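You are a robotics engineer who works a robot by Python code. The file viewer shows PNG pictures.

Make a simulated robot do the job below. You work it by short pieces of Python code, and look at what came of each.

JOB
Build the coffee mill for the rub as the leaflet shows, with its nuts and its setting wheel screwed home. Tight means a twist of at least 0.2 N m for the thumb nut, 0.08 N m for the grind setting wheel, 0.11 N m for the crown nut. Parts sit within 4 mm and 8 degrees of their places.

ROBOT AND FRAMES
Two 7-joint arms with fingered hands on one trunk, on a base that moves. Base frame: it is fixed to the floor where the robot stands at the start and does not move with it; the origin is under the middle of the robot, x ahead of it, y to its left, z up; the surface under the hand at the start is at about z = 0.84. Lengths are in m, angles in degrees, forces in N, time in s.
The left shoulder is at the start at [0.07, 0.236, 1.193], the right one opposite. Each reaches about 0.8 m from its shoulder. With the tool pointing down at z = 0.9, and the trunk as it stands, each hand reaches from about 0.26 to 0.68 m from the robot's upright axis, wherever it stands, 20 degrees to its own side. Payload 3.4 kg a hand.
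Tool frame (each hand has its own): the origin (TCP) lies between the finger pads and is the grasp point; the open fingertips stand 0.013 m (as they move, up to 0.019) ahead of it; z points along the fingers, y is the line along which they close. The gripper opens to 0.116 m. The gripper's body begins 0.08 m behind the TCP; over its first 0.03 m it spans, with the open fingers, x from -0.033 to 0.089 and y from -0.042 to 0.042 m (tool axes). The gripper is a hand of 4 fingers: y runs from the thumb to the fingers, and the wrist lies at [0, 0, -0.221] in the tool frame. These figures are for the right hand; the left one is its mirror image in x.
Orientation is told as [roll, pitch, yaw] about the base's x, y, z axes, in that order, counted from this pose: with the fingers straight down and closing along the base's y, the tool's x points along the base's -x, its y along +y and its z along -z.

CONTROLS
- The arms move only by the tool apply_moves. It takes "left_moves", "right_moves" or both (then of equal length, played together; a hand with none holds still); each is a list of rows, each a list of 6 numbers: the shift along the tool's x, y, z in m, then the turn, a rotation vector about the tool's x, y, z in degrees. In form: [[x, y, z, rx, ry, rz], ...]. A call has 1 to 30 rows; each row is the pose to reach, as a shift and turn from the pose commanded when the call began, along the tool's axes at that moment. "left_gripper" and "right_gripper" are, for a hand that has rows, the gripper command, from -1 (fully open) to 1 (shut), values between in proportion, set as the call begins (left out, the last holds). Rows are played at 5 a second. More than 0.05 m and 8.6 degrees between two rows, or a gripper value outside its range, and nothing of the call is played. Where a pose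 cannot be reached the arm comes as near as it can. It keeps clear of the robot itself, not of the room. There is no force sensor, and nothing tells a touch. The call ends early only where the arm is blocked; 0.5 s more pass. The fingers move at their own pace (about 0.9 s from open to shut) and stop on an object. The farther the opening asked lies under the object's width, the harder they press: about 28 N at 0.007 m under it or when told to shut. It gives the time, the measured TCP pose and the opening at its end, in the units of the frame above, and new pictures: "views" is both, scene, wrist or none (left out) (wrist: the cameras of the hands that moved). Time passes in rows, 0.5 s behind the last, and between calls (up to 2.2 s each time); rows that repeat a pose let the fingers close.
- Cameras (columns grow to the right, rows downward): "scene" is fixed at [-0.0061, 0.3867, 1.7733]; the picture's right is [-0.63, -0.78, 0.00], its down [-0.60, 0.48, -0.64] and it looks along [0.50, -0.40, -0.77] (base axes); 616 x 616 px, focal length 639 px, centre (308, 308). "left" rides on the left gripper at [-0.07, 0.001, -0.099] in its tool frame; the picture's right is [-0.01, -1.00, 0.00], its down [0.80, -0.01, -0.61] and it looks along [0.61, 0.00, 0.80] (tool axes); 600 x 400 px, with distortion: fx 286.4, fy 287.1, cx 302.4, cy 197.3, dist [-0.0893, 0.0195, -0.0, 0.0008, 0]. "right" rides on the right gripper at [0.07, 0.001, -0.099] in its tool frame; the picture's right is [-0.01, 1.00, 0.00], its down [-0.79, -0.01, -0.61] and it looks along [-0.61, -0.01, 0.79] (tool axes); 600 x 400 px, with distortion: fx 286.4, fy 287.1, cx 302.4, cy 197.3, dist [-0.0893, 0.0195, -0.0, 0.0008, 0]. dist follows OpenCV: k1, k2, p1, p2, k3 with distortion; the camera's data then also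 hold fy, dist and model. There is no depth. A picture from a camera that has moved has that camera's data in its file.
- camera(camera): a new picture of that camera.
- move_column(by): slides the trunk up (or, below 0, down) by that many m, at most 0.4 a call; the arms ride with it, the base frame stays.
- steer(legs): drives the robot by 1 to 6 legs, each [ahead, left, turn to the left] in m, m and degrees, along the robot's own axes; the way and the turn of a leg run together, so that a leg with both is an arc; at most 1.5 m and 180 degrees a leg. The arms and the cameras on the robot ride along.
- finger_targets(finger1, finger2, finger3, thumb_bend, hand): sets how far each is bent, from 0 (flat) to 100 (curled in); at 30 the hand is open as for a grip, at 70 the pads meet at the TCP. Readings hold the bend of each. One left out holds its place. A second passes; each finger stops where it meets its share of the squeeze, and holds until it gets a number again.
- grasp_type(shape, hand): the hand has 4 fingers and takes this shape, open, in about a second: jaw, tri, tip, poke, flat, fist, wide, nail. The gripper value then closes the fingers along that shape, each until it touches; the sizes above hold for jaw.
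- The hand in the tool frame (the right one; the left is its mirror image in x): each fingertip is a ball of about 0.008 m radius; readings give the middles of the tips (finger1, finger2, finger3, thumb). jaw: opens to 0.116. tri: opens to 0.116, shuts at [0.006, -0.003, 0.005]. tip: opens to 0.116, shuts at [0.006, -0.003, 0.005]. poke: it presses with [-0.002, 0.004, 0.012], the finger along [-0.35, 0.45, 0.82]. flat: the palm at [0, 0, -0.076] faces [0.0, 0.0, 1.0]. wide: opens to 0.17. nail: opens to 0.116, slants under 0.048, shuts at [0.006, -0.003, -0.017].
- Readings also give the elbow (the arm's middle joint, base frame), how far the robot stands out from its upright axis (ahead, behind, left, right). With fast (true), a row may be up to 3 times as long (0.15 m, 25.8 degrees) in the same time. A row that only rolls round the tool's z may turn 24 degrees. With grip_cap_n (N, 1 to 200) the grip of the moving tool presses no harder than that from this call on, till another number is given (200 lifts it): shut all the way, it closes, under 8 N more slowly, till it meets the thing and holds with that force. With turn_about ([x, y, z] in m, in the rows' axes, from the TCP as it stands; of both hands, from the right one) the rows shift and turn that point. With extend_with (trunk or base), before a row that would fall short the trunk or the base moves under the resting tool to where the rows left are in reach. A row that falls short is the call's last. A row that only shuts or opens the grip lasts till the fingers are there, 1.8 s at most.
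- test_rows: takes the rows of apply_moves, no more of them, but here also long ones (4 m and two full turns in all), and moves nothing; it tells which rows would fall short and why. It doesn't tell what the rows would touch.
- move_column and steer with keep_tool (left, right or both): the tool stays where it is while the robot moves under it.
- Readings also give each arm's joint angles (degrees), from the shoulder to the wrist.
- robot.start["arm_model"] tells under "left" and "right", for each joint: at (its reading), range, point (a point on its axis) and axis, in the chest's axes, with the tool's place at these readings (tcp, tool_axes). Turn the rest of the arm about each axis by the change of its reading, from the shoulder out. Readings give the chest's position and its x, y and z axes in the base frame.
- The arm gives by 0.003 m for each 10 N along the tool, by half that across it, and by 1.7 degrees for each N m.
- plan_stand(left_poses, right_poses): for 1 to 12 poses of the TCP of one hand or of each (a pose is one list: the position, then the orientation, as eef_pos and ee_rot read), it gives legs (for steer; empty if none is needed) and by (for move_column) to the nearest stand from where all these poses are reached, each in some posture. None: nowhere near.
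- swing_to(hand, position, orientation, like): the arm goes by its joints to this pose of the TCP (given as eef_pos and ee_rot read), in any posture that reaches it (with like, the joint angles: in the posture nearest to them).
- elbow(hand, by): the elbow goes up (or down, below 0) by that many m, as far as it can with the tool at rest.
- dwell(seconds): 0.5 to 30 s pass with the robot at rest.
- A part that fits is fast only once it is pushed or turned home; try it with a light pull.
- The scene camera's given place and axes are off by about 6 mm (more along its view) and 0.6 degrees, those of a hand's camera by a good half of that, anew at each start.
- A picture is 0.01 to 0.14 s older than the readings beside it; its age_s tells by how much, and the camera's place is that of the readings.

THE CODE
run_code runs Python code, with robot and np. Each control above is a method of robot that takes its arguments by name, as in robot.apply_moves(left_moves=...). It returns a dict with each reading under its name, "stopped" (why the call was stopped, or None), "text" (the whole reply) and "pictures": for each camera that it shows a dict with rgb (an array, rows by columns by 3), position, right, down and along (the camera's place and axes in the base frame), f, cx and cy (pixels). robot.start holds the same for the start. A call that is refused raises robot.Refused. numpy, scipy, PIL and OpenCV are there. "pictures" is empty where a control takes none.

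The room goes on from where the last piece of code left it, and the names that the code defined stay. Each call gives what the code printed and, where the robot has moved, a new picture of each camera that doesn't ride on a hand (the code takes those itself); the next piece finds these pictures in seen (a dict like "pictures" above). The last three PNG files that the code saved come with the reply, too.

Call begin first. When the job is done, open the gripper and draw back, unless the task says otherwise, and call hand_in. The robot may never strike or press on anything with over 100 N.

Request:
begin()

```text
The code runs in /workdir/runs/start0.
t: 0.0
left_eef_pos: [0.4722, 0.1351, 1.1738]
left_ee_rot: [0.0, 0.1, 0.2]
left_grip_width: 0.1158
left_shape: jaw
left_bend: [30.0, 30.0, 30.0, 30.0]
left_fingertips: [[-0.019, 0.0662, 0.0052], [0.0188, 0.0658, 0.0049], [0.0189, -0.0658, 0.0052], [-0.0193, -0.0659, 0.0052]]
left_joint angles: [111.3, 33.2, -82.2, 87.2, -72.3, 109.7, -31.5]
left_elbow: [0.2949, 0.3608, 1.2876]
right_eef_pos: [0.5175, -0.2365, 1.1962]
right_ee_rot: [0.0, 0.1, 0.0]
right_grip_width: 0.1159
right_shape: jaw
right_bend: [30.0, 30.0, 30.0, 30.0]
right_fingertips: [[0.0192, 0.0665, 0.0053], [-0.0187, 0.0662, 0.005], [-0.0198, -0.0662, 0.0054], [0.0191, -0.0671, 0.0053]]
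right_joint angles: [112.1, 38.3, -82.2, 73.1, -78.7, 115.3, 128.5]
right_elbow: [0.283, -0.383, 1.2859]
trunk travel left (down, up): [-0.7, 0.24]
robot x, y, heading: [-0.0009, -0.003, -0.0]
stands out: [0.568, 0.263, 0.43, 0.452]
chest position: [0.0042, 0.0005, 1.1934]
chest axes: [[1.0, 0.0, -0.0032], [0.0, 1.0, 0.0003], [0.0032, -0.0003, 1.0]]
at 0 s; pictures: scene
```

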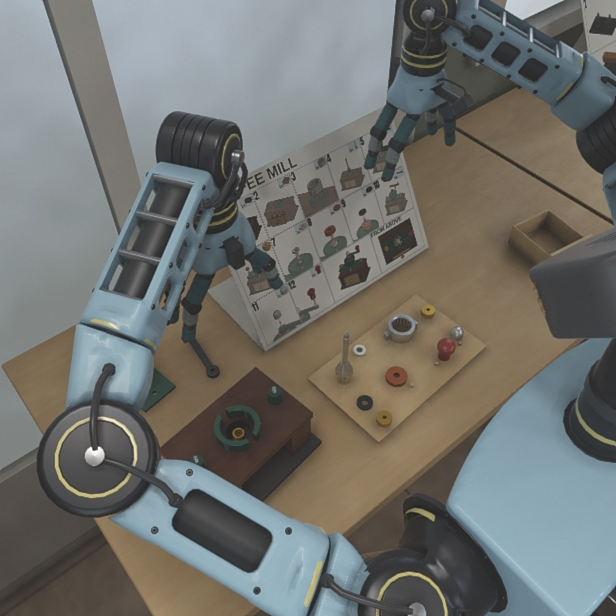

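```python
from PIL import Image
import cv2, json
def save(p,name,scale=1):
    im=Image.fromarray(np.asarray(p['rgb']).astype(np.uint8))
    if scale!=1: im=im.resize((int(im.width*scale),int(im.height*scale)),Image.LANCZOS)
    im.save(name)
print(robot.start.keys())
print(robot.start['arm_model'])
L=robot.camera(camera='left'); R=robot.camera(camera='right')
print(L['text'])
print({k:v for k,v in L['pictures']['left'].items() if k!='rgb'})
save(L['pictures']['left'],'l.png',2); save(R['pictures']['right'],'r.png',2)
save(robot.start['pictures']['scene'],'s.png',2)
```

```text
dict_keys(['stopped', 'text', 't', 'left_eef_pos', 'left_ee_rot', 'left_grip_width', 'left_shape', 'left_bend', 'left_fingertips', 'left_joint angles', 'left_elbow', 'right_eef_pos', 'right_ee_rot', 'right_grip_width', 'right_shape', 'right_bend', 'right_fingertips', 'right_joint angles', 'right_elbow', 'trunk travel left (down, up)', 'robot x, y, heading', 'stands out', 'chest position', 'chest axes', 'pictures', 'arm_model'])
{'left': {'at': [111.26, 33.15, -82.18, 87.23, -72.32, 109.65, -31.55], 'range': [[-66.0, 170.0], [-23.0, 147.0], [-147.0, 147.0], [2.0, 144.0], [-164.0, 164.0], [-115.0, 115.0], [-172.0, 172.0]], 'point': [[0.0662, 0.1695, 0.0003], [0.0662, 0.2364, 0.0002], [0.1302, 0.2813, 0.0253], [0.2924, 0.3623, 0.0932], [0.3618, 0.3012, 0.1345], [0.4633, 0.1357, 0.2045], [0.4636, 0.1357, 0.1495]], 'axis': [[0.0, -1.0, 0.0003], [-0.3655, 0.0003, 0.9308], [-0.7793, -0.547, -0.3058], [0.4314, -0.1142, -0.8949], [-0.4918, 0.8019, -0.3394], [0.8516, 0.5241, 0.0043], [-0.0054, 0.0005, 1.0]], 'slides': [False, False, False, False, False, False, False], 'tcp': [0.4645, 0.1356, -0.0169], 'tool_axes': [[-1.0, -0.001, -0.0054], [-0.001, 1.0, -0.0005], [0.0054, -0.0005, -1.0]]}, 'right': {'at':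 [112.15, 38.3, -82.17, 73.06, -78.68, 115.26, 128.5], 'range': [[-66.0, 170.0], [-23.0, 147.0], [-147.0, 147.0], [2.0, 144.0], [-164.0, 164.0], [-115.0, 115.0], [-172.0, 172.0]], 'point': [[0.0662, -0.1688, 0.0004], [0.0662, -0.2357, 0.0004], [0.1258, -0.2866, 0.0248], [0.2796, -0.383, 0.0923], [0.3637, -0.3518, 0.1392], [0.5092, -0.2355, 0.2281], [0.5095, -0.2355, 0.1731]], 'axis': [[0.0, -1.0, 0.0003], [0.3799, -0.0003, -0.925], [0.7259, -0.6197, 0.2983], [-0.4545, -0.1066, 0.8844], [0.7054, 0.5632, 0.4304], [-0.6226, 0.7825, -0.0036], [0.0054, -0.0003, -1.0]], 'slides': [False, False, False, False, False, False, False], 'tcp': [0.5104, -0.2356, 0.0066], 'tool_axes': [[-1.0, -0.0002, -0.0054], [-0.0002, 1.0, -0.0003], [0.0054, -0.0003, -1.0]]}}
taken
{'position': array([0.5429, 0.1354, 1.2727]), 'right': array([ 1.130e-02, -9.999e-01,  2.000e-04]), 'down': array([-0.7942, -0.0089,  0.6076]), 'along': array([-0.6076, -0.007 , -0.7942]), 'f': 286.4, 'cx': 302.4, 'cy': 197.3, 'fy': 287.1, 'dist': array([-0.0893,  0.0195, -0.    ,  0.0008,  0.    ]), 'model': 'radial', 'age_s': 0.052}
at 0 s; pictures: l.png, r.png, s.png
```

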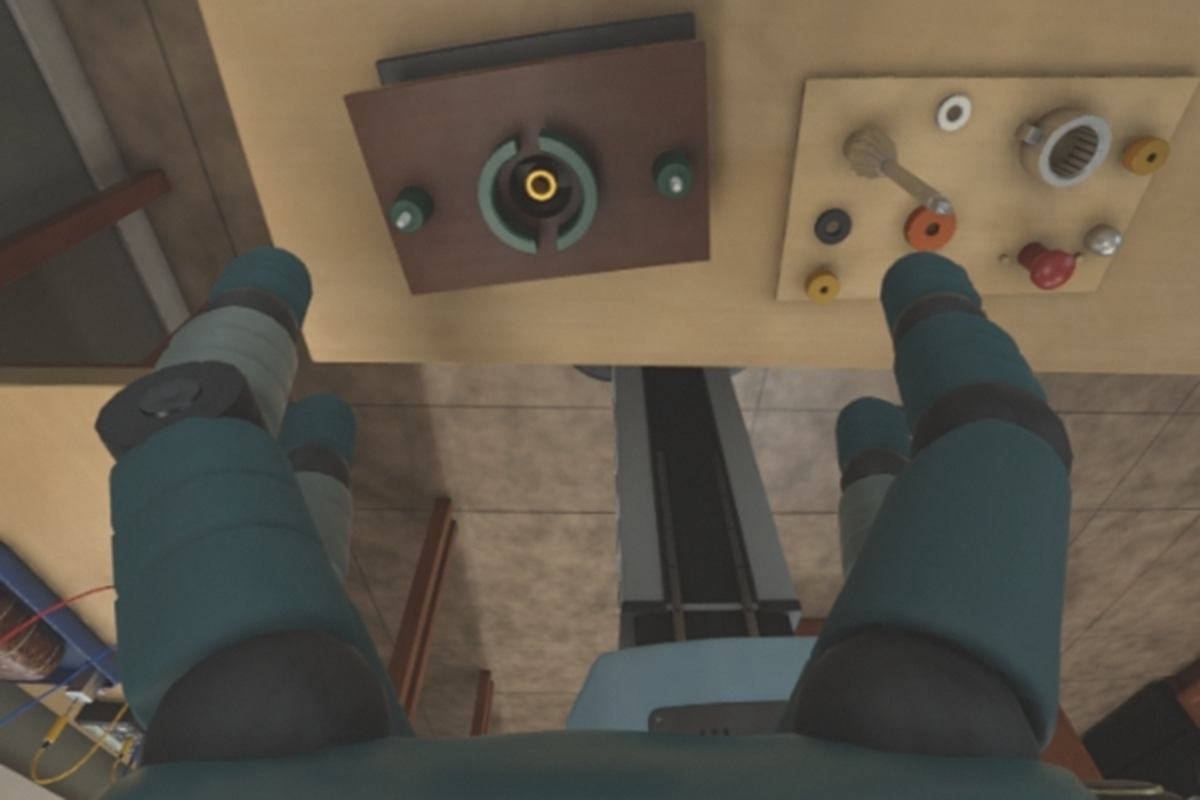

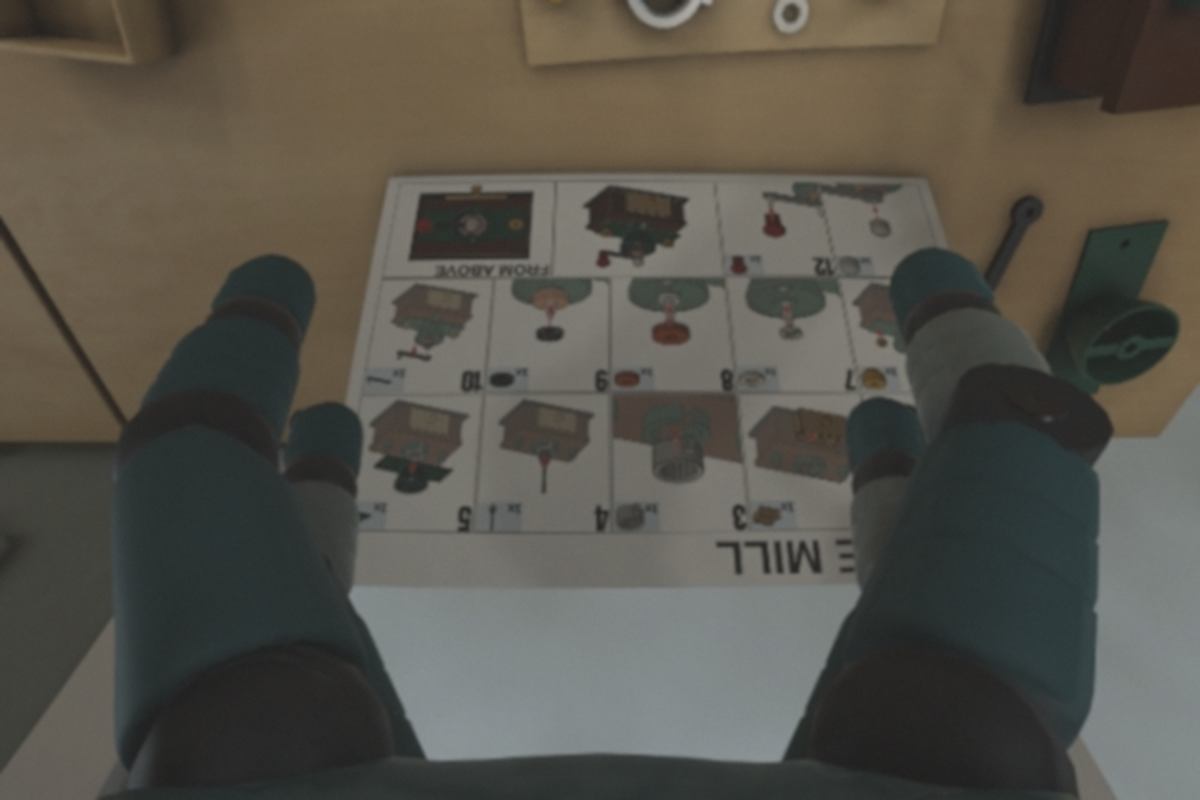

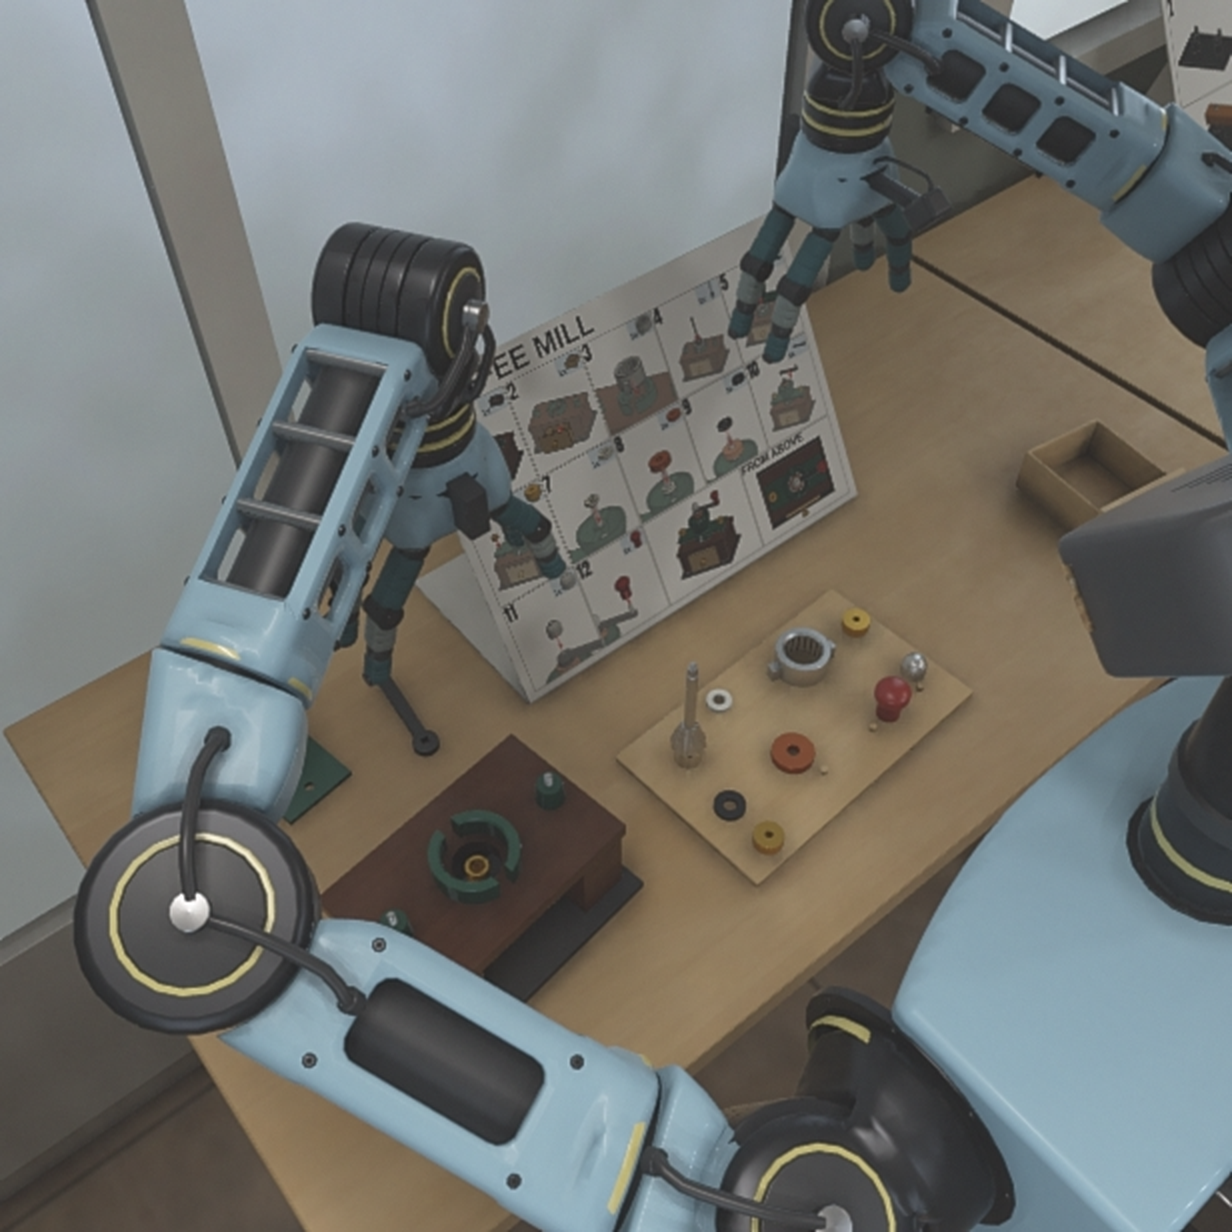

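```python
lib = r'''
import numpy as np, cv2, pickle
from PIL import Image, ImageDraw
from scipy.spatial.transform import Rotation as Rot
from scipy.optimize import least_squares
np.set_printoptions(precision=4,suppress=True,linewidth=150)
R0=np.diag([-1.,1,-1])
def rpy2R(r): return Rot.from_euler('xyz',r,degrees=True).as_matrix()@R0
def R2rpy(R): return Rot.from_matrix(R@R0.T).as_euler('xyz',degrees=True)
def save(p,name,scale=1,crop=None,gain=1.0,rot=0):
    a=np.asarray(p['rgb'] if isinstance(p,dict) else p).astype(np.float32)
    a=np.clip(a*gain,0,255).astype(np.uint8)
    im=Image.fromarray(a)
    if crop is not None: im=im.crop(crop)
    if scale!=1: im=im.resize((int(im.width*scale),int(im.height*scale)),Image.BICUBIC)
    if rot: im=im.rotate(rot,expand=True)
    im.save(name)
def camR(p): 
    M=np.array([p['right'],p['down'],p['along']],float).T
    u,s,vt=np.linalg.svd(M); return u@vt
def Kof(p):
    return np.array([[p['f'],0,p['cx']],[0,p.get('fy',p['f']),p['cy']],[0,0,1.]]), np.array(p.get('dist',np.zeros(5)),float)
def ray(p,u,v):
    K,d=Kof(p)
    xy=cv2.undistortPointsIter(np.array([[[u,v]]],float),K,d,None,None,(cv2.TERM_CRITERIA_COUNT|cv2.TERM_CRITERIA_EPS,50,1e-9))[0,0]
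    r=camR(p)@np.array([xy[0],xy[1],1.]); return np.array(p['position'],float), r/np.linalg.norm(r)
def atz(p,u,v,z):
    o,r=ray(p,u,v); return o+r*(z-o[2])/r[2]
def proj(p,X):
    K,d=Kof(p); X=np.atleast_2d(np.array(X,float))
    c=(X-np.array(p['position']))@camR(p)
    x=c[:,0]/c[:,2]; y=c[:,1]/c[:,2]; r2=x*x+y*y
    k=1+d[0]*r2+d[1]*r2*r2+d[4]*r2**3
    xd=x*k+2*d[2]*x*y+d[3]*(r2+2*x*x); yd=y*k+d[2]*(r2+2*y*y)+2*d[3]*x*y
    o=np.stack([K[0,0]*xd+K[0,2],K[1,1]*yd+K[1,2]],1)
    return o[0] if len(o)==1 else o
def tri(obs):
    A=np.zeros((3,3)); b=np.zeros(3)
    for p,u,v in obs:
        o,r=ray(p,u,v); M=np.eye(3)-np.outer(r,r); A+=M; b+=M@o
    X=np.linalg.solve(A,b)
    return X,[np.round(proj(p,X)-[u,v],1).tolist() for p,u,v in obs]
'''
open('lib.py','w').write(lib); exec(lib)
S0=robot.start['pictures']['scene']; L0=L['pictures']['left']; Rr0=R['pictures']['right']
print({k:v for k,v in S0.items() if k!='rgb'})
print({k:v for k,v in Rr0.items() if k!='rgb'})
# leaflet corners
print('BL',tri([(S0,532/2,700/2),(Rr0,925/2,178/2)]))
print('BR',tri([(S0,857/2,494/2),(Rr0,390/2,178/2)]))
print('white washer',tri([(S0,719/2,699/2),(Rr0,790/2,13/2),(L0,954/2,113/2)]))
print('tray corner',tri([(S0,834/2,590/2),(Rr0,530/2,66/2)]))
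print('tray corner',tri([(S0,617/2,758/2),(Rr0,938/2,42/2),(L0,806/2,79/2)]))
print('bush',tri([(S0,476/2,866/2),(L0,541/2,185/2)]))
print('body corner',tri([(S0,512/2,735/2),(L0,704/2,41/2),(Rr0,1118/2,113/2)]))
print('stud',tri([(S0,549/2,775/2),(L0,677/2,186/2)]))
print('shaft top',tri([(S0,693/2,666/2),(L0,945/2,208/2)]))
print('crank',tri([(S0,426/2,742/2),(Rr0,1027/2,208/2)]))
```

```text
{'position': array([-0.0061,  0.3867,  1.7733]), 'right': array([-0.63  , -0.7766,  0.    ]), 'down': array([-0.5966,  0.484 , -0.6402]), 'along': array([ 0.4972, -0.4033, -0.7682]), 'f': 639.0, 'cx': 308.0, 'cy': 308.0, 'age_s': 0.055}
{'position': array([ 0.4486, -0.2361,  1.2944]), 'right': array([ 0.0088,  1.    , -0.0007]), 'down': array([ 0.7956, -0.0066,  0.6057]), 'along': array([ 0.6057, -0.0059, -0.7956]), 'f': 286.4, 'cx': 302.4, 'cy': 197.3, 'fy': 287.1, 'dist': array([-0.0893,  0.0195, -0.    ,  0.0008,  0.    ]), 'model': 'radial', 'age_s': 0.037}
BL (array([0.5762, 0.017 , 0.8369]), [[-2.0, -1.6], [-0.6, -2.9]])
BR (array([ 0.5829, -0.4164,  0.8192]), [[-0.9, -0.2], [-0.8, -0.9]])
white washer (array([ 0.4672, -0.1133,  0.8414]), [[-1.5, -1.4], [-1.7, -1.4], [-1.7, 1.2]])
tray corner (array([ 0.4999, -0.2936,  0.8287]), [[-2.0, -0.5], [-1.7, -2.4]])
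tray corner (array([ 0.4817, -0.0035,  0.8352]), [[-3.0, -2.2], [-2.6, -2.0], [-1.6, 2.6]])
bush (array([0.4296, 0.1724, 0.909 ]), [[-1.4, 0.4], [1.6, 0.7]])
body corner (array([0.5098, 0.0829, 0.9196]), [[-3.0, -2.8], [-1.7, 3.7], [-3.1, -2.5]])
stud (array([0.4408, 0.0917, 0.9427]), [[-0.7, 0.3], [1.0, 0.3]])
shaft top (array([ 0.4399, -0.0557,  0.9625]), [[0.6, -0.7], [-1.4, -0.2]])
crank (array([0.5998, 0.1159, 0.8344]), [[-1.8, -1.7], [-0.4, -2.6]])
at 0 s; pictures: none, as the robot has not moved
```

```python
import time
lib2 = r'''
CMD={}
LAST={'r':robot.start}
def meas(h,r=None):
    r=r or LAST['r']; return np.array(r[h+'_eef_pos'],float), rpy2R(r[h+'_ee_rot'])
def sync(h): CMD[h]=meas(h)
def upd(r):
    if 'left_eef_pos' in r or 'right_eef_pos' in r:
        d=dict(LAST['r']); d.update(r); LAST['r']=d
    return r
def row(h,P,R):
    p0,Rc=CMD[h]
    return list(map(float,np.r_[Rc.T@(np.array(P)-p0),Rot.from_matrix(Rc.T@R).as_rotvec(degrees=True)]))
def interp(p0,Ra,P,R,step=0.03,ang=7.0):
    rv=Rot.from_matrix(Ra.T@R).as_rotvec(degrees=True)
    n=max(1,int(np.ceil(max(np.linalg.norm(P-p0)/step,np.linalg.norm(rv)/ang)-1e-6)))
    return [(p0+(P-p0)*k/n, Ra@Rot.from_rotvec(rv*k/n,degrees=True).as_matrix()) for k in range(1,n+1)]
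def play(h,poses,grip=None,quiet=False,**kw):
    r=None
    for i in range(0,len(poses),30):
        ch=poses[i:i+30]
        a={h+'_moves':[row(h,P,R) for P,R in ch]}
        if grip is not None: a[h+'_gripper']=float(grip)
        r=upd(robot.apply_moves(**a,**kw))
        CMD[h]=(np.array(ch[-1][0],float),ch[-1][1])
        if r['stopped'] or 'short' in r['text']:
            print('!!! STOPPED/SHORT',r['stopped'],'\n',r['text'][:700]); LAST['bad']=True
            sync(h); break
    if not quiet: st(h)
    return r
def st(h):
    r=LAST['r']; p,R=meas(h); pc,Rc=CMD[h]
    print(h,'t',r['t'],'pos',p,'rot',r[h+'_ee_rot'],'dp_mm',np.round((p-pc)*1000,1),'drot',np.round(Rot.from_matrix(R@Rc.T).as_rotvec(degrees=True),1),'w',r[h+'_grip_width'],'q',r[h+'_joint angles'])
def goto(h,P=None,rpy=None,grip=None,step=0.03,ang=7.0,d=None,hold=0,quiet=False,**kw):
    p0,Ra=CMD[h]
    P=p0.copy() if P is None else np.array(P,float)
    if d is not None: P=P+np.array(d,float)
    R=Ra if rpy is None else (rpy if np.shape(rpy)==(3,3) else rpy2R(rpy))
    ps=interp(p0,Ra,P,R,step,ang); ps+= [ps[-1]]*hold
    return play(h,ps,grip,quiet,**kw)
def test(h,P,rpy):
    R=rpy if np.shape(rpy)==(3,3) else rpy2R(rpy)
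    r=robot.test_rows(**{h+'_moves':[row(h,P,R)]}); print(r['text']); return r
def swing(h,P,rpy,like=None):
    a=dict(hand=h,position=list(map(float,P)),orientation=list(map(float,rpy)))
    if like is not None: a['like']=list(map(float,like))
    r=upd(robot.swing_to(**a)); CMD[h]=(np.array(P,float),rpy2R(rpy)); st(h); return r
def shape(h,s):
    r=upd(robot.grasp_type(shape=s,hand=h)); return r
PICS={}
def cam(c,key=None):
    p=robot.camera(camera=c)['pictures'][c]
    p=dict(p)
    if c in('left','right'): p['tool']=meas(c)
    if key: 
        PICS[key]=p; pickle.dump(p,open('pic_'+key+'.pkl','wb'))
    return p
'''
open('lib2.py','w').write(lib2); exec(lib2)
sync('left'); sync('right')
test('right',[0.47,-0.2,1.12],[0,-20,0])
test('right',[0.47,-0.2,1.12],[0,-10,0])
test('right',[0.45,-0.2,1.08],[0,0,0])
print(rpy2R([0,-20,0]))
```

```text
every row is in reach
right fingertips at the last pose, as now bent (base frame): [[0.453, -0.133, 1.109], [0.489, -0.133, 1.123], [0.489, -0.265, 1.123], [0.453, -0.265, 1.109]]
every row is in reach
right fingertips at the last pose, as now bent (base frame): [[0.451, -0.133, 1.112], [0.489, -0.133, 1.119], [0.489, -0.265, 1.119], [0.451, -0.265, 1.112]]
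every row is in reach
right fingertips at the last pose, as now bent (base frame): [[0.43, -0.133, 1.076], [0.468, -0.133, 1.076], [0.468, -0.265, 1.076], [0.43, -0.265, 1.076]]
[[-0.9397  0.      0.342 ]
 [ 0.      1.      0.    ]
 [-0.342   0.     -0.9397]]
at 0 s; pictures: scene
```

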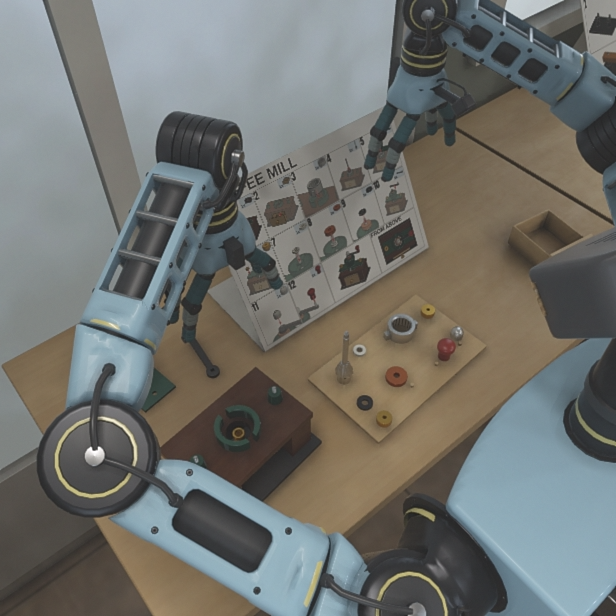

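```python
print('4',tri([(S0,657/2,317/2),(Rr0,601/2,516/2)]))
print('5',tri([(S0,724/2,283/2),(Rr0,465/2,517/2)]))
print('9',tri([(S0,687/2,407/2),(Rr0,601/2,380/2)]))
print('12',tri([(S0,584/2,570/2),(Rr0,825/2,267/2)]))
r=shape('right','wide'); print(r['text'])
goto('right',[0.52,-0.20,1.10],[0,-15,0])
p=cam('right','leaf0'); save(p,'r.png',2,gain=1.5,rot=180)
```

```text
4 (array([ 0.7105, -0.2402,  1.062 ]), [[-0.9, -2.9], [0.5, -4.4]])
5 (array([ 0.7103, -0.322 ,  1.0624]), [[-0.7, -3.1], [1.0, -4.7]])
9 (array([ 0.6676, -0.2414,  0.9824]), [[-1.6, -2.2], [-0.5, -3.8]])
12 (array([ 0.6201, -0.0788,  0.9091]), [[-2.1, -2.1], [-0.7, -3.7]])
t: 0.9
left_eef_pos: [0.472, 0.1355, 1.1738]
left_ee_rot: [0.0, 0.1, 0.1]
left_grip_width: 0.1158
left_shape: jaw
left_bend: [30.0, 30.0, 30.0, 30.0]
left_fingertips: [[-0.019, 0.0662, 0.0052], [0.0188, 0.0658, 0.0049], [0.0189, -0.0658, 0.0052], [-0.0193, -0.0659, 0.0052]]
left_joint angles: [111.2, 33.2, -82.2, 87.2, -72.3, 109.7, -31.6]
left_elbow: [0.2949, 0.3608, 1.2876]
right_eef_pos: [0.5175, -0.236, 1.196]
right_ee_rot: [0.0, 0.1, 0.0]
right_grip_width: 0.1684
right_shape: wide
right_bend: [0.0, 0.0, 0.0, 2.0]
right_fingertips: [[0.0196, 0.0928, -0.0128], [-0.0187, 0.0936, -0.0132], [-0.0195, -0.0935, -0.0133], [0.0191, -0.0937, -0.0126]]
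right_joint angles: [112.1, 38.2, -82.2, 73.0, -78.6, 115.3, 128.5]
right_elbow: [0.283, -0.383, 1.2859]
trunk travel left (down, up): [-0.7, 0.24]
robot x, y, heading: [-0.0009, -0.003, -0.0]
stands out: [0.569, 0.263, 0.43, 0.451]
chest position: [0.0042, 0.0005, 1.1934]
chest axes: [[1.0, 0.0, -0.0031], [0.0, 1.0, 0.0002], [0.0031, -0.0002, 1.0]]
right t 2.3 pos [ 0.519  -0.1989  1.0995] rot [0.0, -15.2, 0.1] dp_mm [-1.   1.1 -0.5] drot [ 0.  -0.2  0.1] w 0.1689 q [109.2, 49.3, -92.3, 102.4, -87.4, 90.1, 143.0]
at 2 s; pictures: scene, r.png
```

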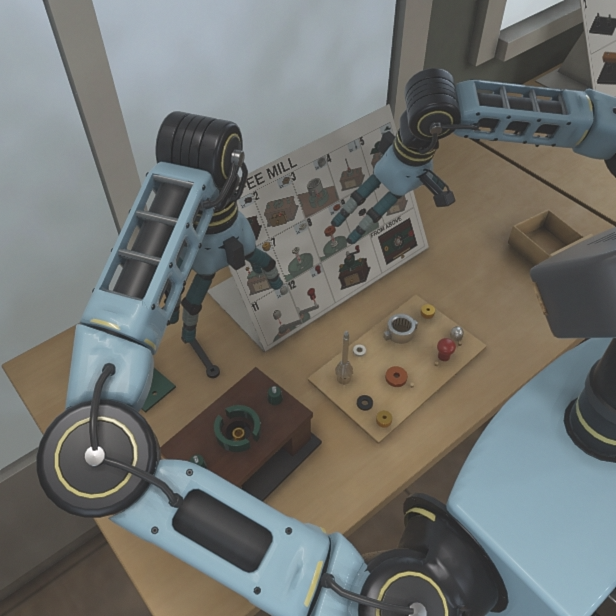

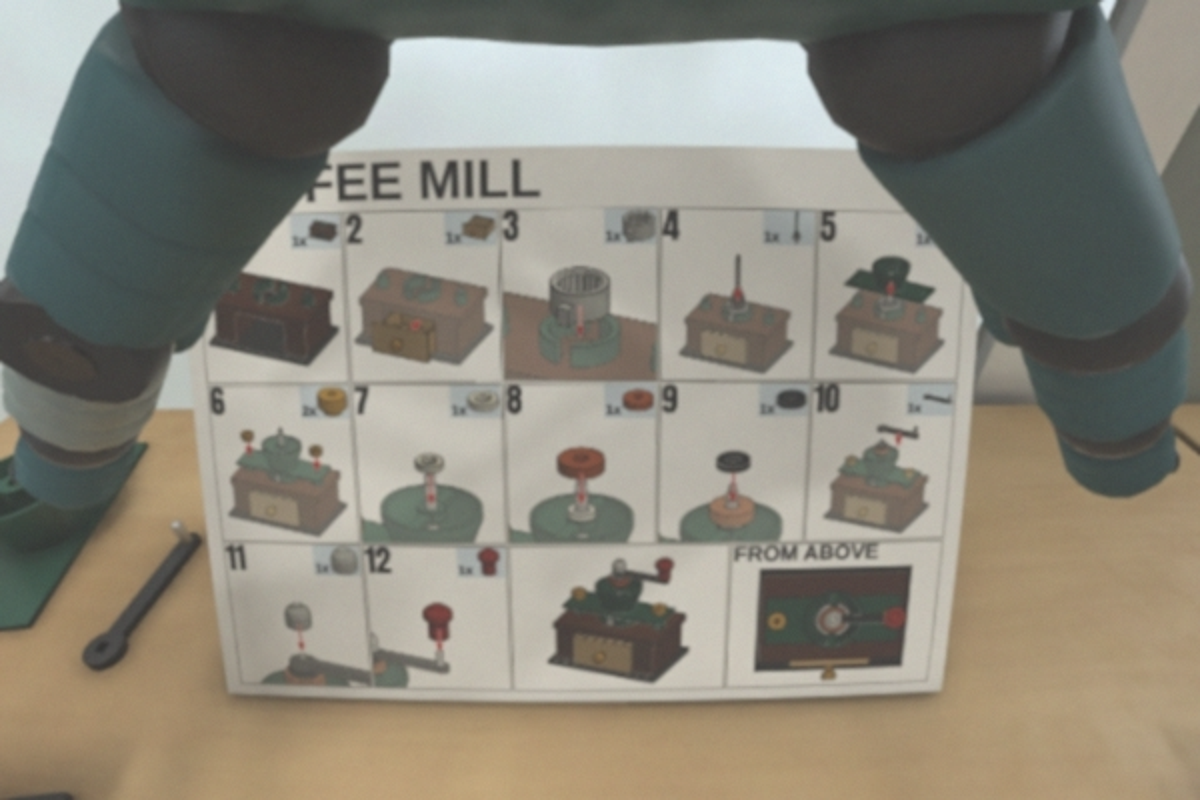

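```python
def campose(h,target,rpy,dist):
    R=rpy2R(rpy); s=1 if h=='right' else -1
    c=np.array([0.07*s,0.001,-0.099]); al=np.array([-0.61*s,0,0.79])
    return np.array(target)-R@(c+al*dist)
def leafpt(y,z): return np.array([0.578+(z-0.832)*0.575,y,z])
ims=[]
for i,(y,z) in enumerate([(-0.08,1.02),(-0.20,1.02),(-0.32,1.02)]):
    P=campose('right',leafpt(y,z),[0,-20,0],0.19); print(P)
    goto('right',P,[0,-20,0])
    p=cam('right','leaf%d'%(i+1)); save(p,'leaf%d.png'%i,3,crop=(100,10,500,340),gain=1.5,rot=180)
```

```text
[ 0.6255 -0.081   1.0523]
right t 4.1 pos [ 0.6269 -0.0801  1.0524] rot [-0.3, -19.9, 0.1] dp_mm [1.4 0.9 0.1] drot [-0.3  0.1 -0. ] w 0.1689 q [102.7, 18.4, -96.5, 69.3, -93.7, 79.5, 141.6]
[ 0.6255 -0.201   1.0523]
right t 6.3 pos [ 0.6256 -0.2     1.0534] rot [0.0, -20.0, 0.0] dp_mm [0.1 1.  1.1] drot [0. 0. 0.] w 0.1689 q [102.6, 37.1, -96.0, 78.7, -94.0, 78.4, 132.3]
[ 0.6255 -0.321   1.0523]
right t 7.9 pos [ 0.6252 -0.3196  1.053 ] rot [0.1, -20.0, 0.0] dp_mm [-0.3  1.4  0.7] drot [ 0.1 -0.   0. ] w 0.1689 q [103.1, 50.4, -96.8, 77.0, -91.6, 77.0, 117.1]
at 8 s; pictures: scene, leaf0.png, leaf1.png, leaf2.png
```

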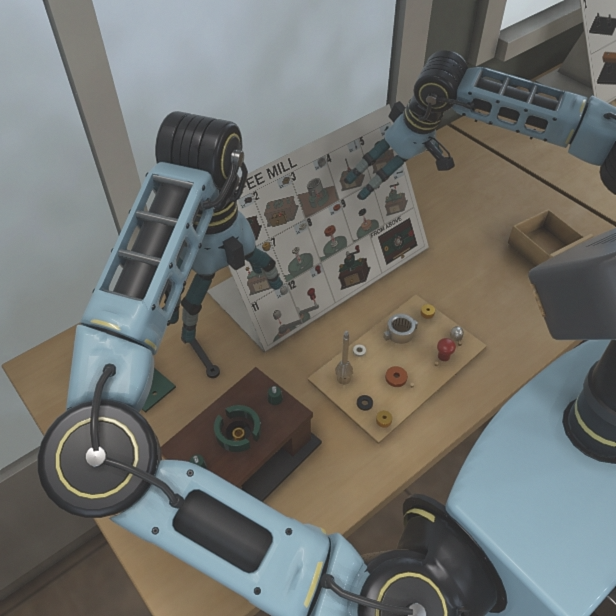

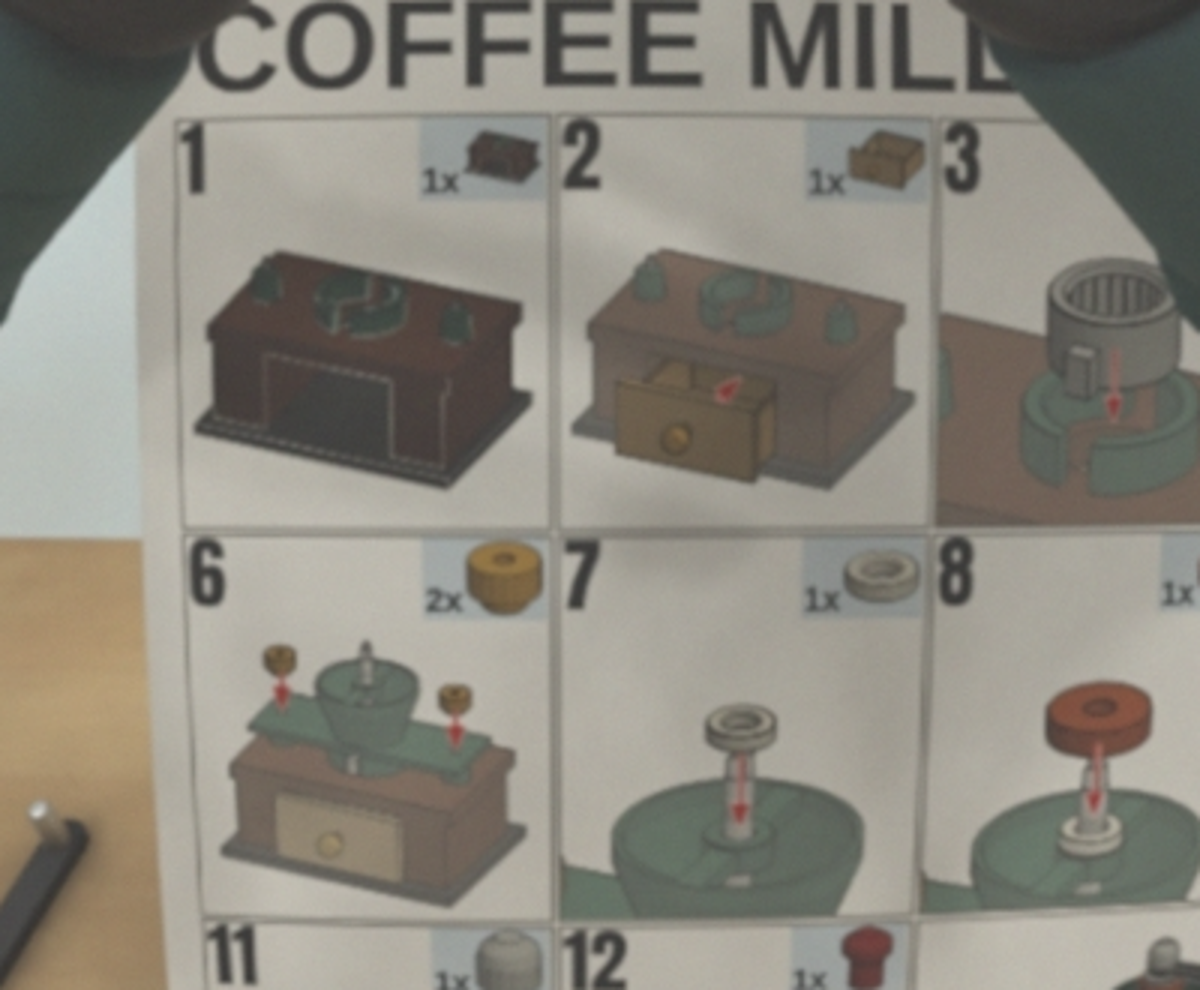

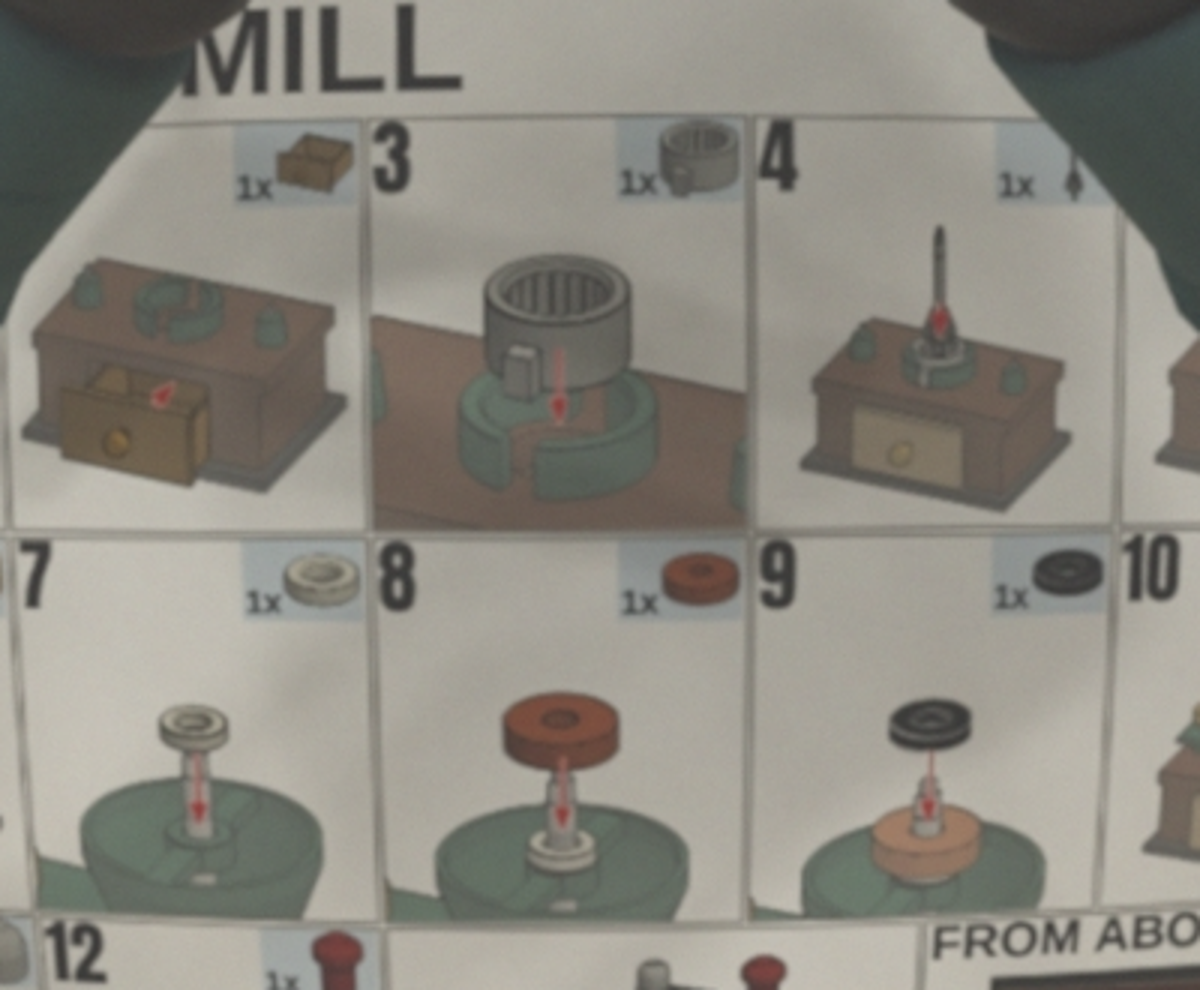

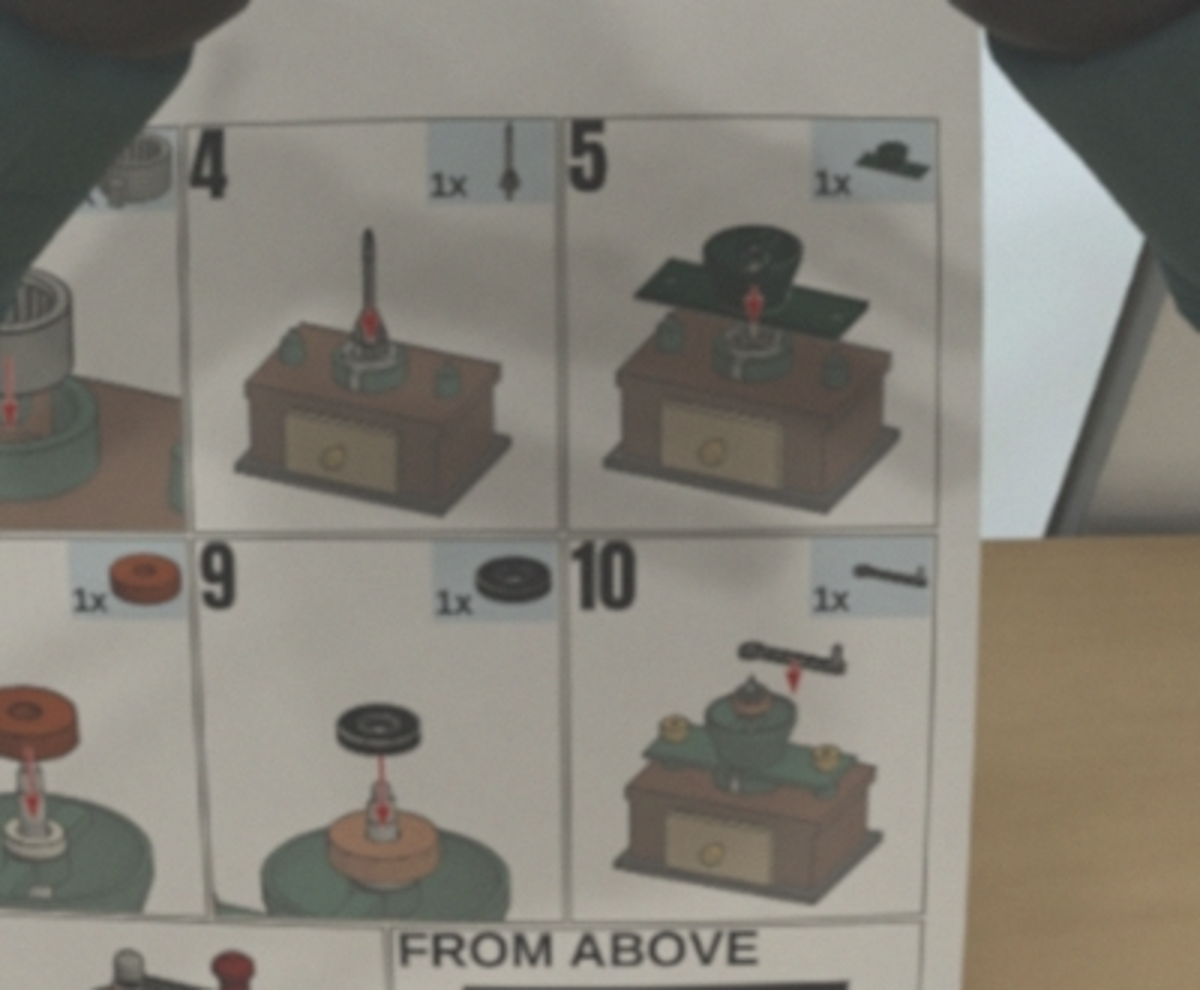

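```python
for i,(y,z) in enumerate([(-0.31,0.90),(-0.20,0.90),(-0.09,0.90)]):
    P=campose('right',leafpt(y,z),[0,-10,0],0.19); print(P)
    goto('right',P,[0,-10,0])
    p=cam('right','leaf%d'%(i+4)); save(p,'leaf%d.png'%i,3,crop=(100,40,500,340),gain=1.6,rot=180)
```

```text
[ 0.563  -0.311   0.9424]
right t 10.1 pos [ 0.5641 -0.3105  0.9408] rot [0.0, -10.2, 0.0] dp_mm [ 1.1  0.5 -1.6] drot [ 0.  -0.2  0. ] w 0.1689 q [93.8, 55.0, -100.4, 87.2, -93.3, 74.1, 123.1]
[ 0.563  -0.201   0.9424]
right t 11.5 pos [ 0.5638 -0.2012  0.9409] rot [-0.1, -10.3, 0.0] dp_mm [ 0.8 -0.2 -1.5] drot [-0.1 -0.3 -0. ] w 0.1689 q [92.4, 42.0, -99.5, 88.7, -95.9, 75.2, 138.0]
[ 0.563  -0.091   0.9424]
right t 12.9 pos [ 0.5632 -0.0904  0.9428] rot [-0.2, -10.1, -0.1] dp_mm [0.2 0.6 0.4] drot [-0.2 -0.1 -0.1] w 0.1689 q [91.3, 24.9, -97.9, 81.8, -96.8, 77.5, 148.3]
at 13 s; pictures: scene, leaf0.png, leaf1.png, leaf2.png
```

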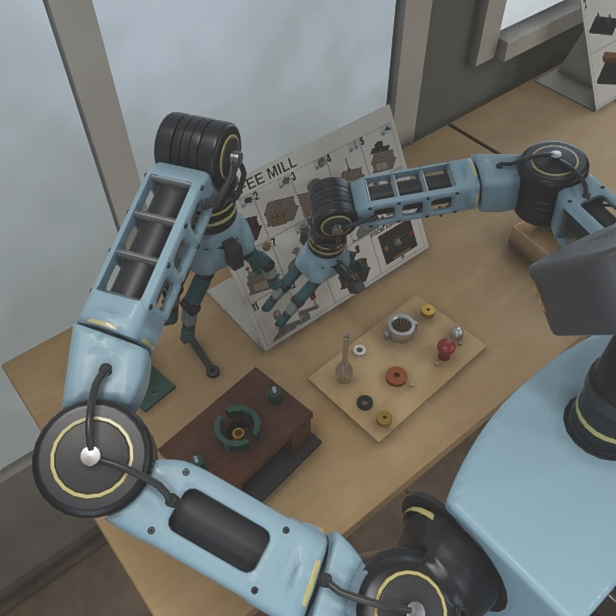

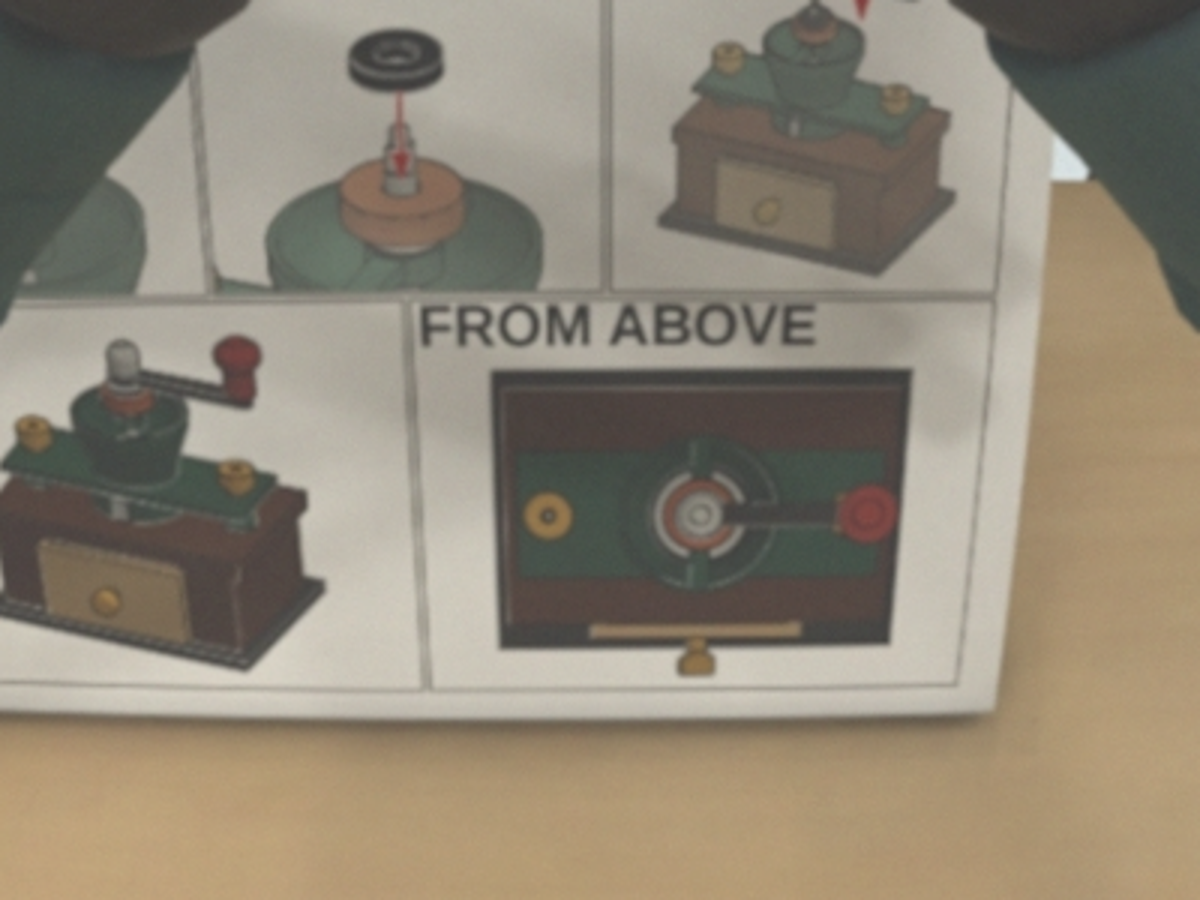

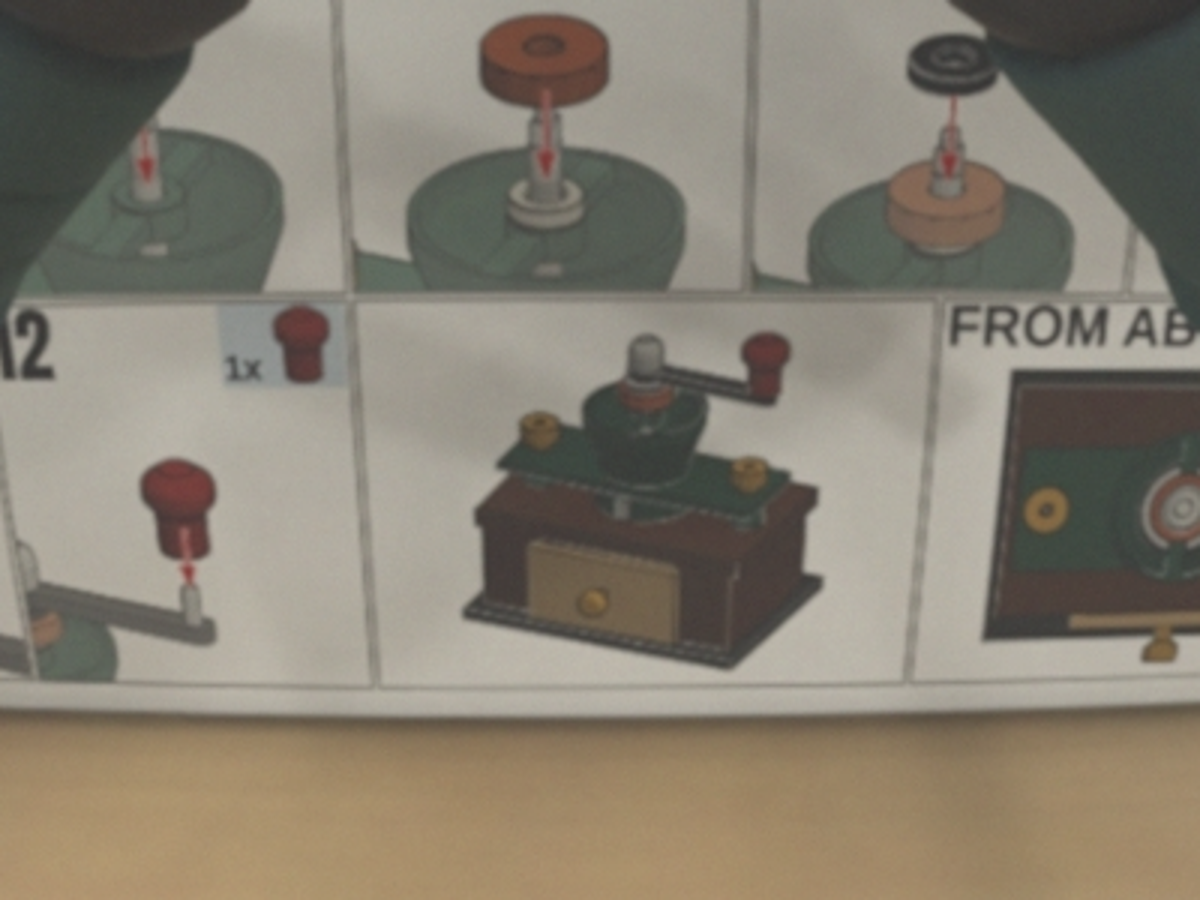

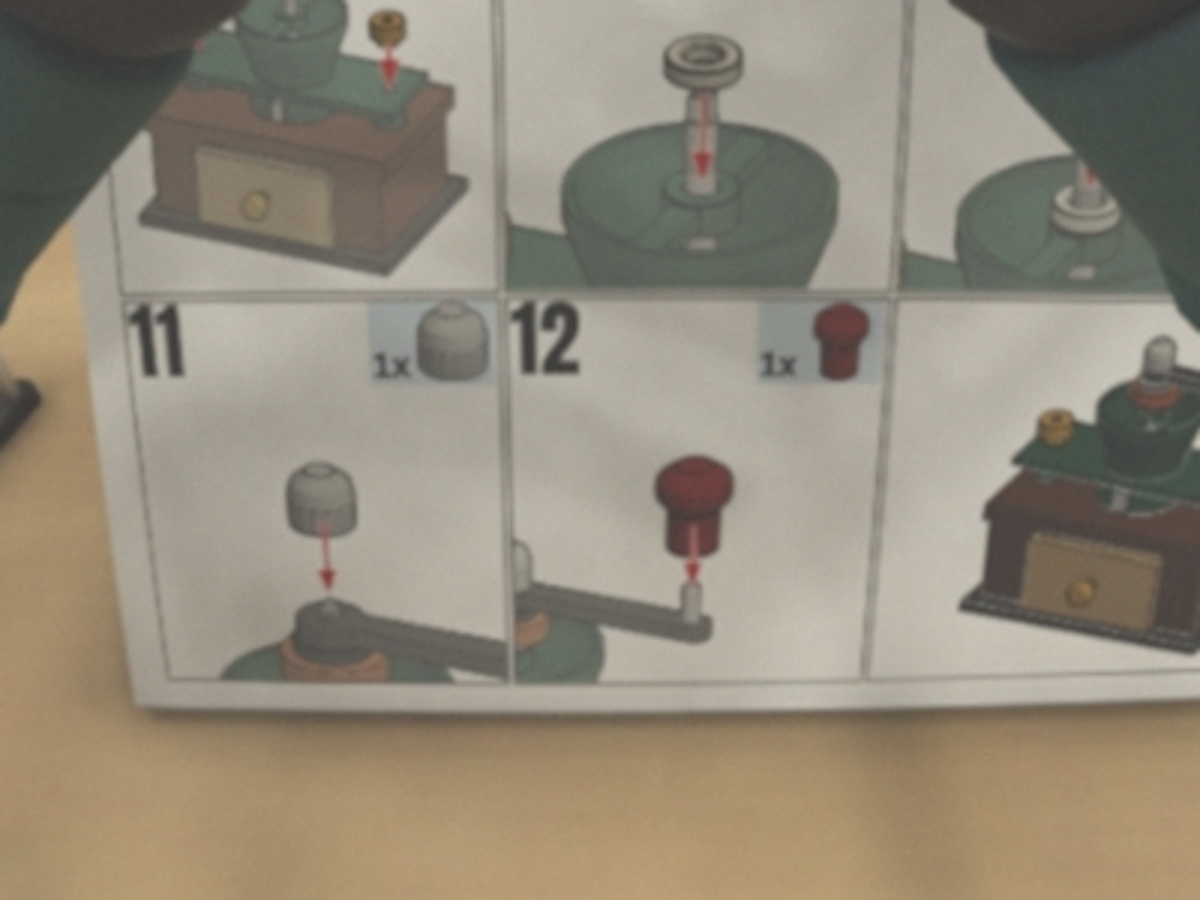

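```python
goto('right',[0.50,-0.15,1.08],[0,0,0])
P=campose('right',[0.42,-0.15,0.84],[0,15,0],0.30); print(P)
test('right',P,[0,15,0])
goto('right',P,[0,15,0])
p=cam('right','t1'); save(p,'a.png',2,gain=1.5,rot=0)
P=campose('right',[0.40,-0.50,0.84],[0,10,0],0.32); print(P)
test('right',P,[0,10,0])
goto('right',P,[0,10,0])
p=cam('right','d1'); save(p,'b.png',2,gain=1.5,rot=0)
```

```text
right t 15.1 pos [ 0.4985 -0.1485  1.0821] rot [0.1, -0.3, 0.0] dp_mm [-1.5  1.5  2.1] drot [ 0.1 -0.3  0. ] w 0.1689 q [104.2, 37.0, -90.0, 91.0, -78.7, 97.9, 144.9]
[ 0.3466 -0.151   1.0025]
every row is in reach
right fingertips at the last pose, as now bent (base frame): [[0.331, -0.056, 1.02], [0.368, -0.056, 1.011], [0.368, -0.244, 1.011], [0.331, -0.244, 1.02]]
right t 16.9 pos [ 0.3452 -0.1487  1.0037] rot [0.0, 14.6, 0.0] dp_mm [-1.4  2.3  1.2] drot [ 0.  -0.4  0. ] w 0.1689 q [95.8, 49.4, -92.3, 119.8, -71.9, 94.9, 160.9]
[ 0.3034 -0.501   1.0132]
every row is in reach
right fingertips at the last pose, as now bent (base frame): [[0.286, -0.406, 1.03], [0.324, -0.406, 1.023], [0.324, -0.594, 1.023], [0.287, -0.594, 1.03]]
right t 20.5 pos [ 0.3041 -0.5026  1.0128] rot [0.2, 10.1, 0.0] dp_mm [ 0.7 -1.6 -0.4] drot [ 0.2  0.1 -0. ] w 0.1689 q [93.6, 102.7, -85.7, 109.5, -86.8, 107.5, 97.3]
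at 20 s; pictures: scene, a.png, b.png
```

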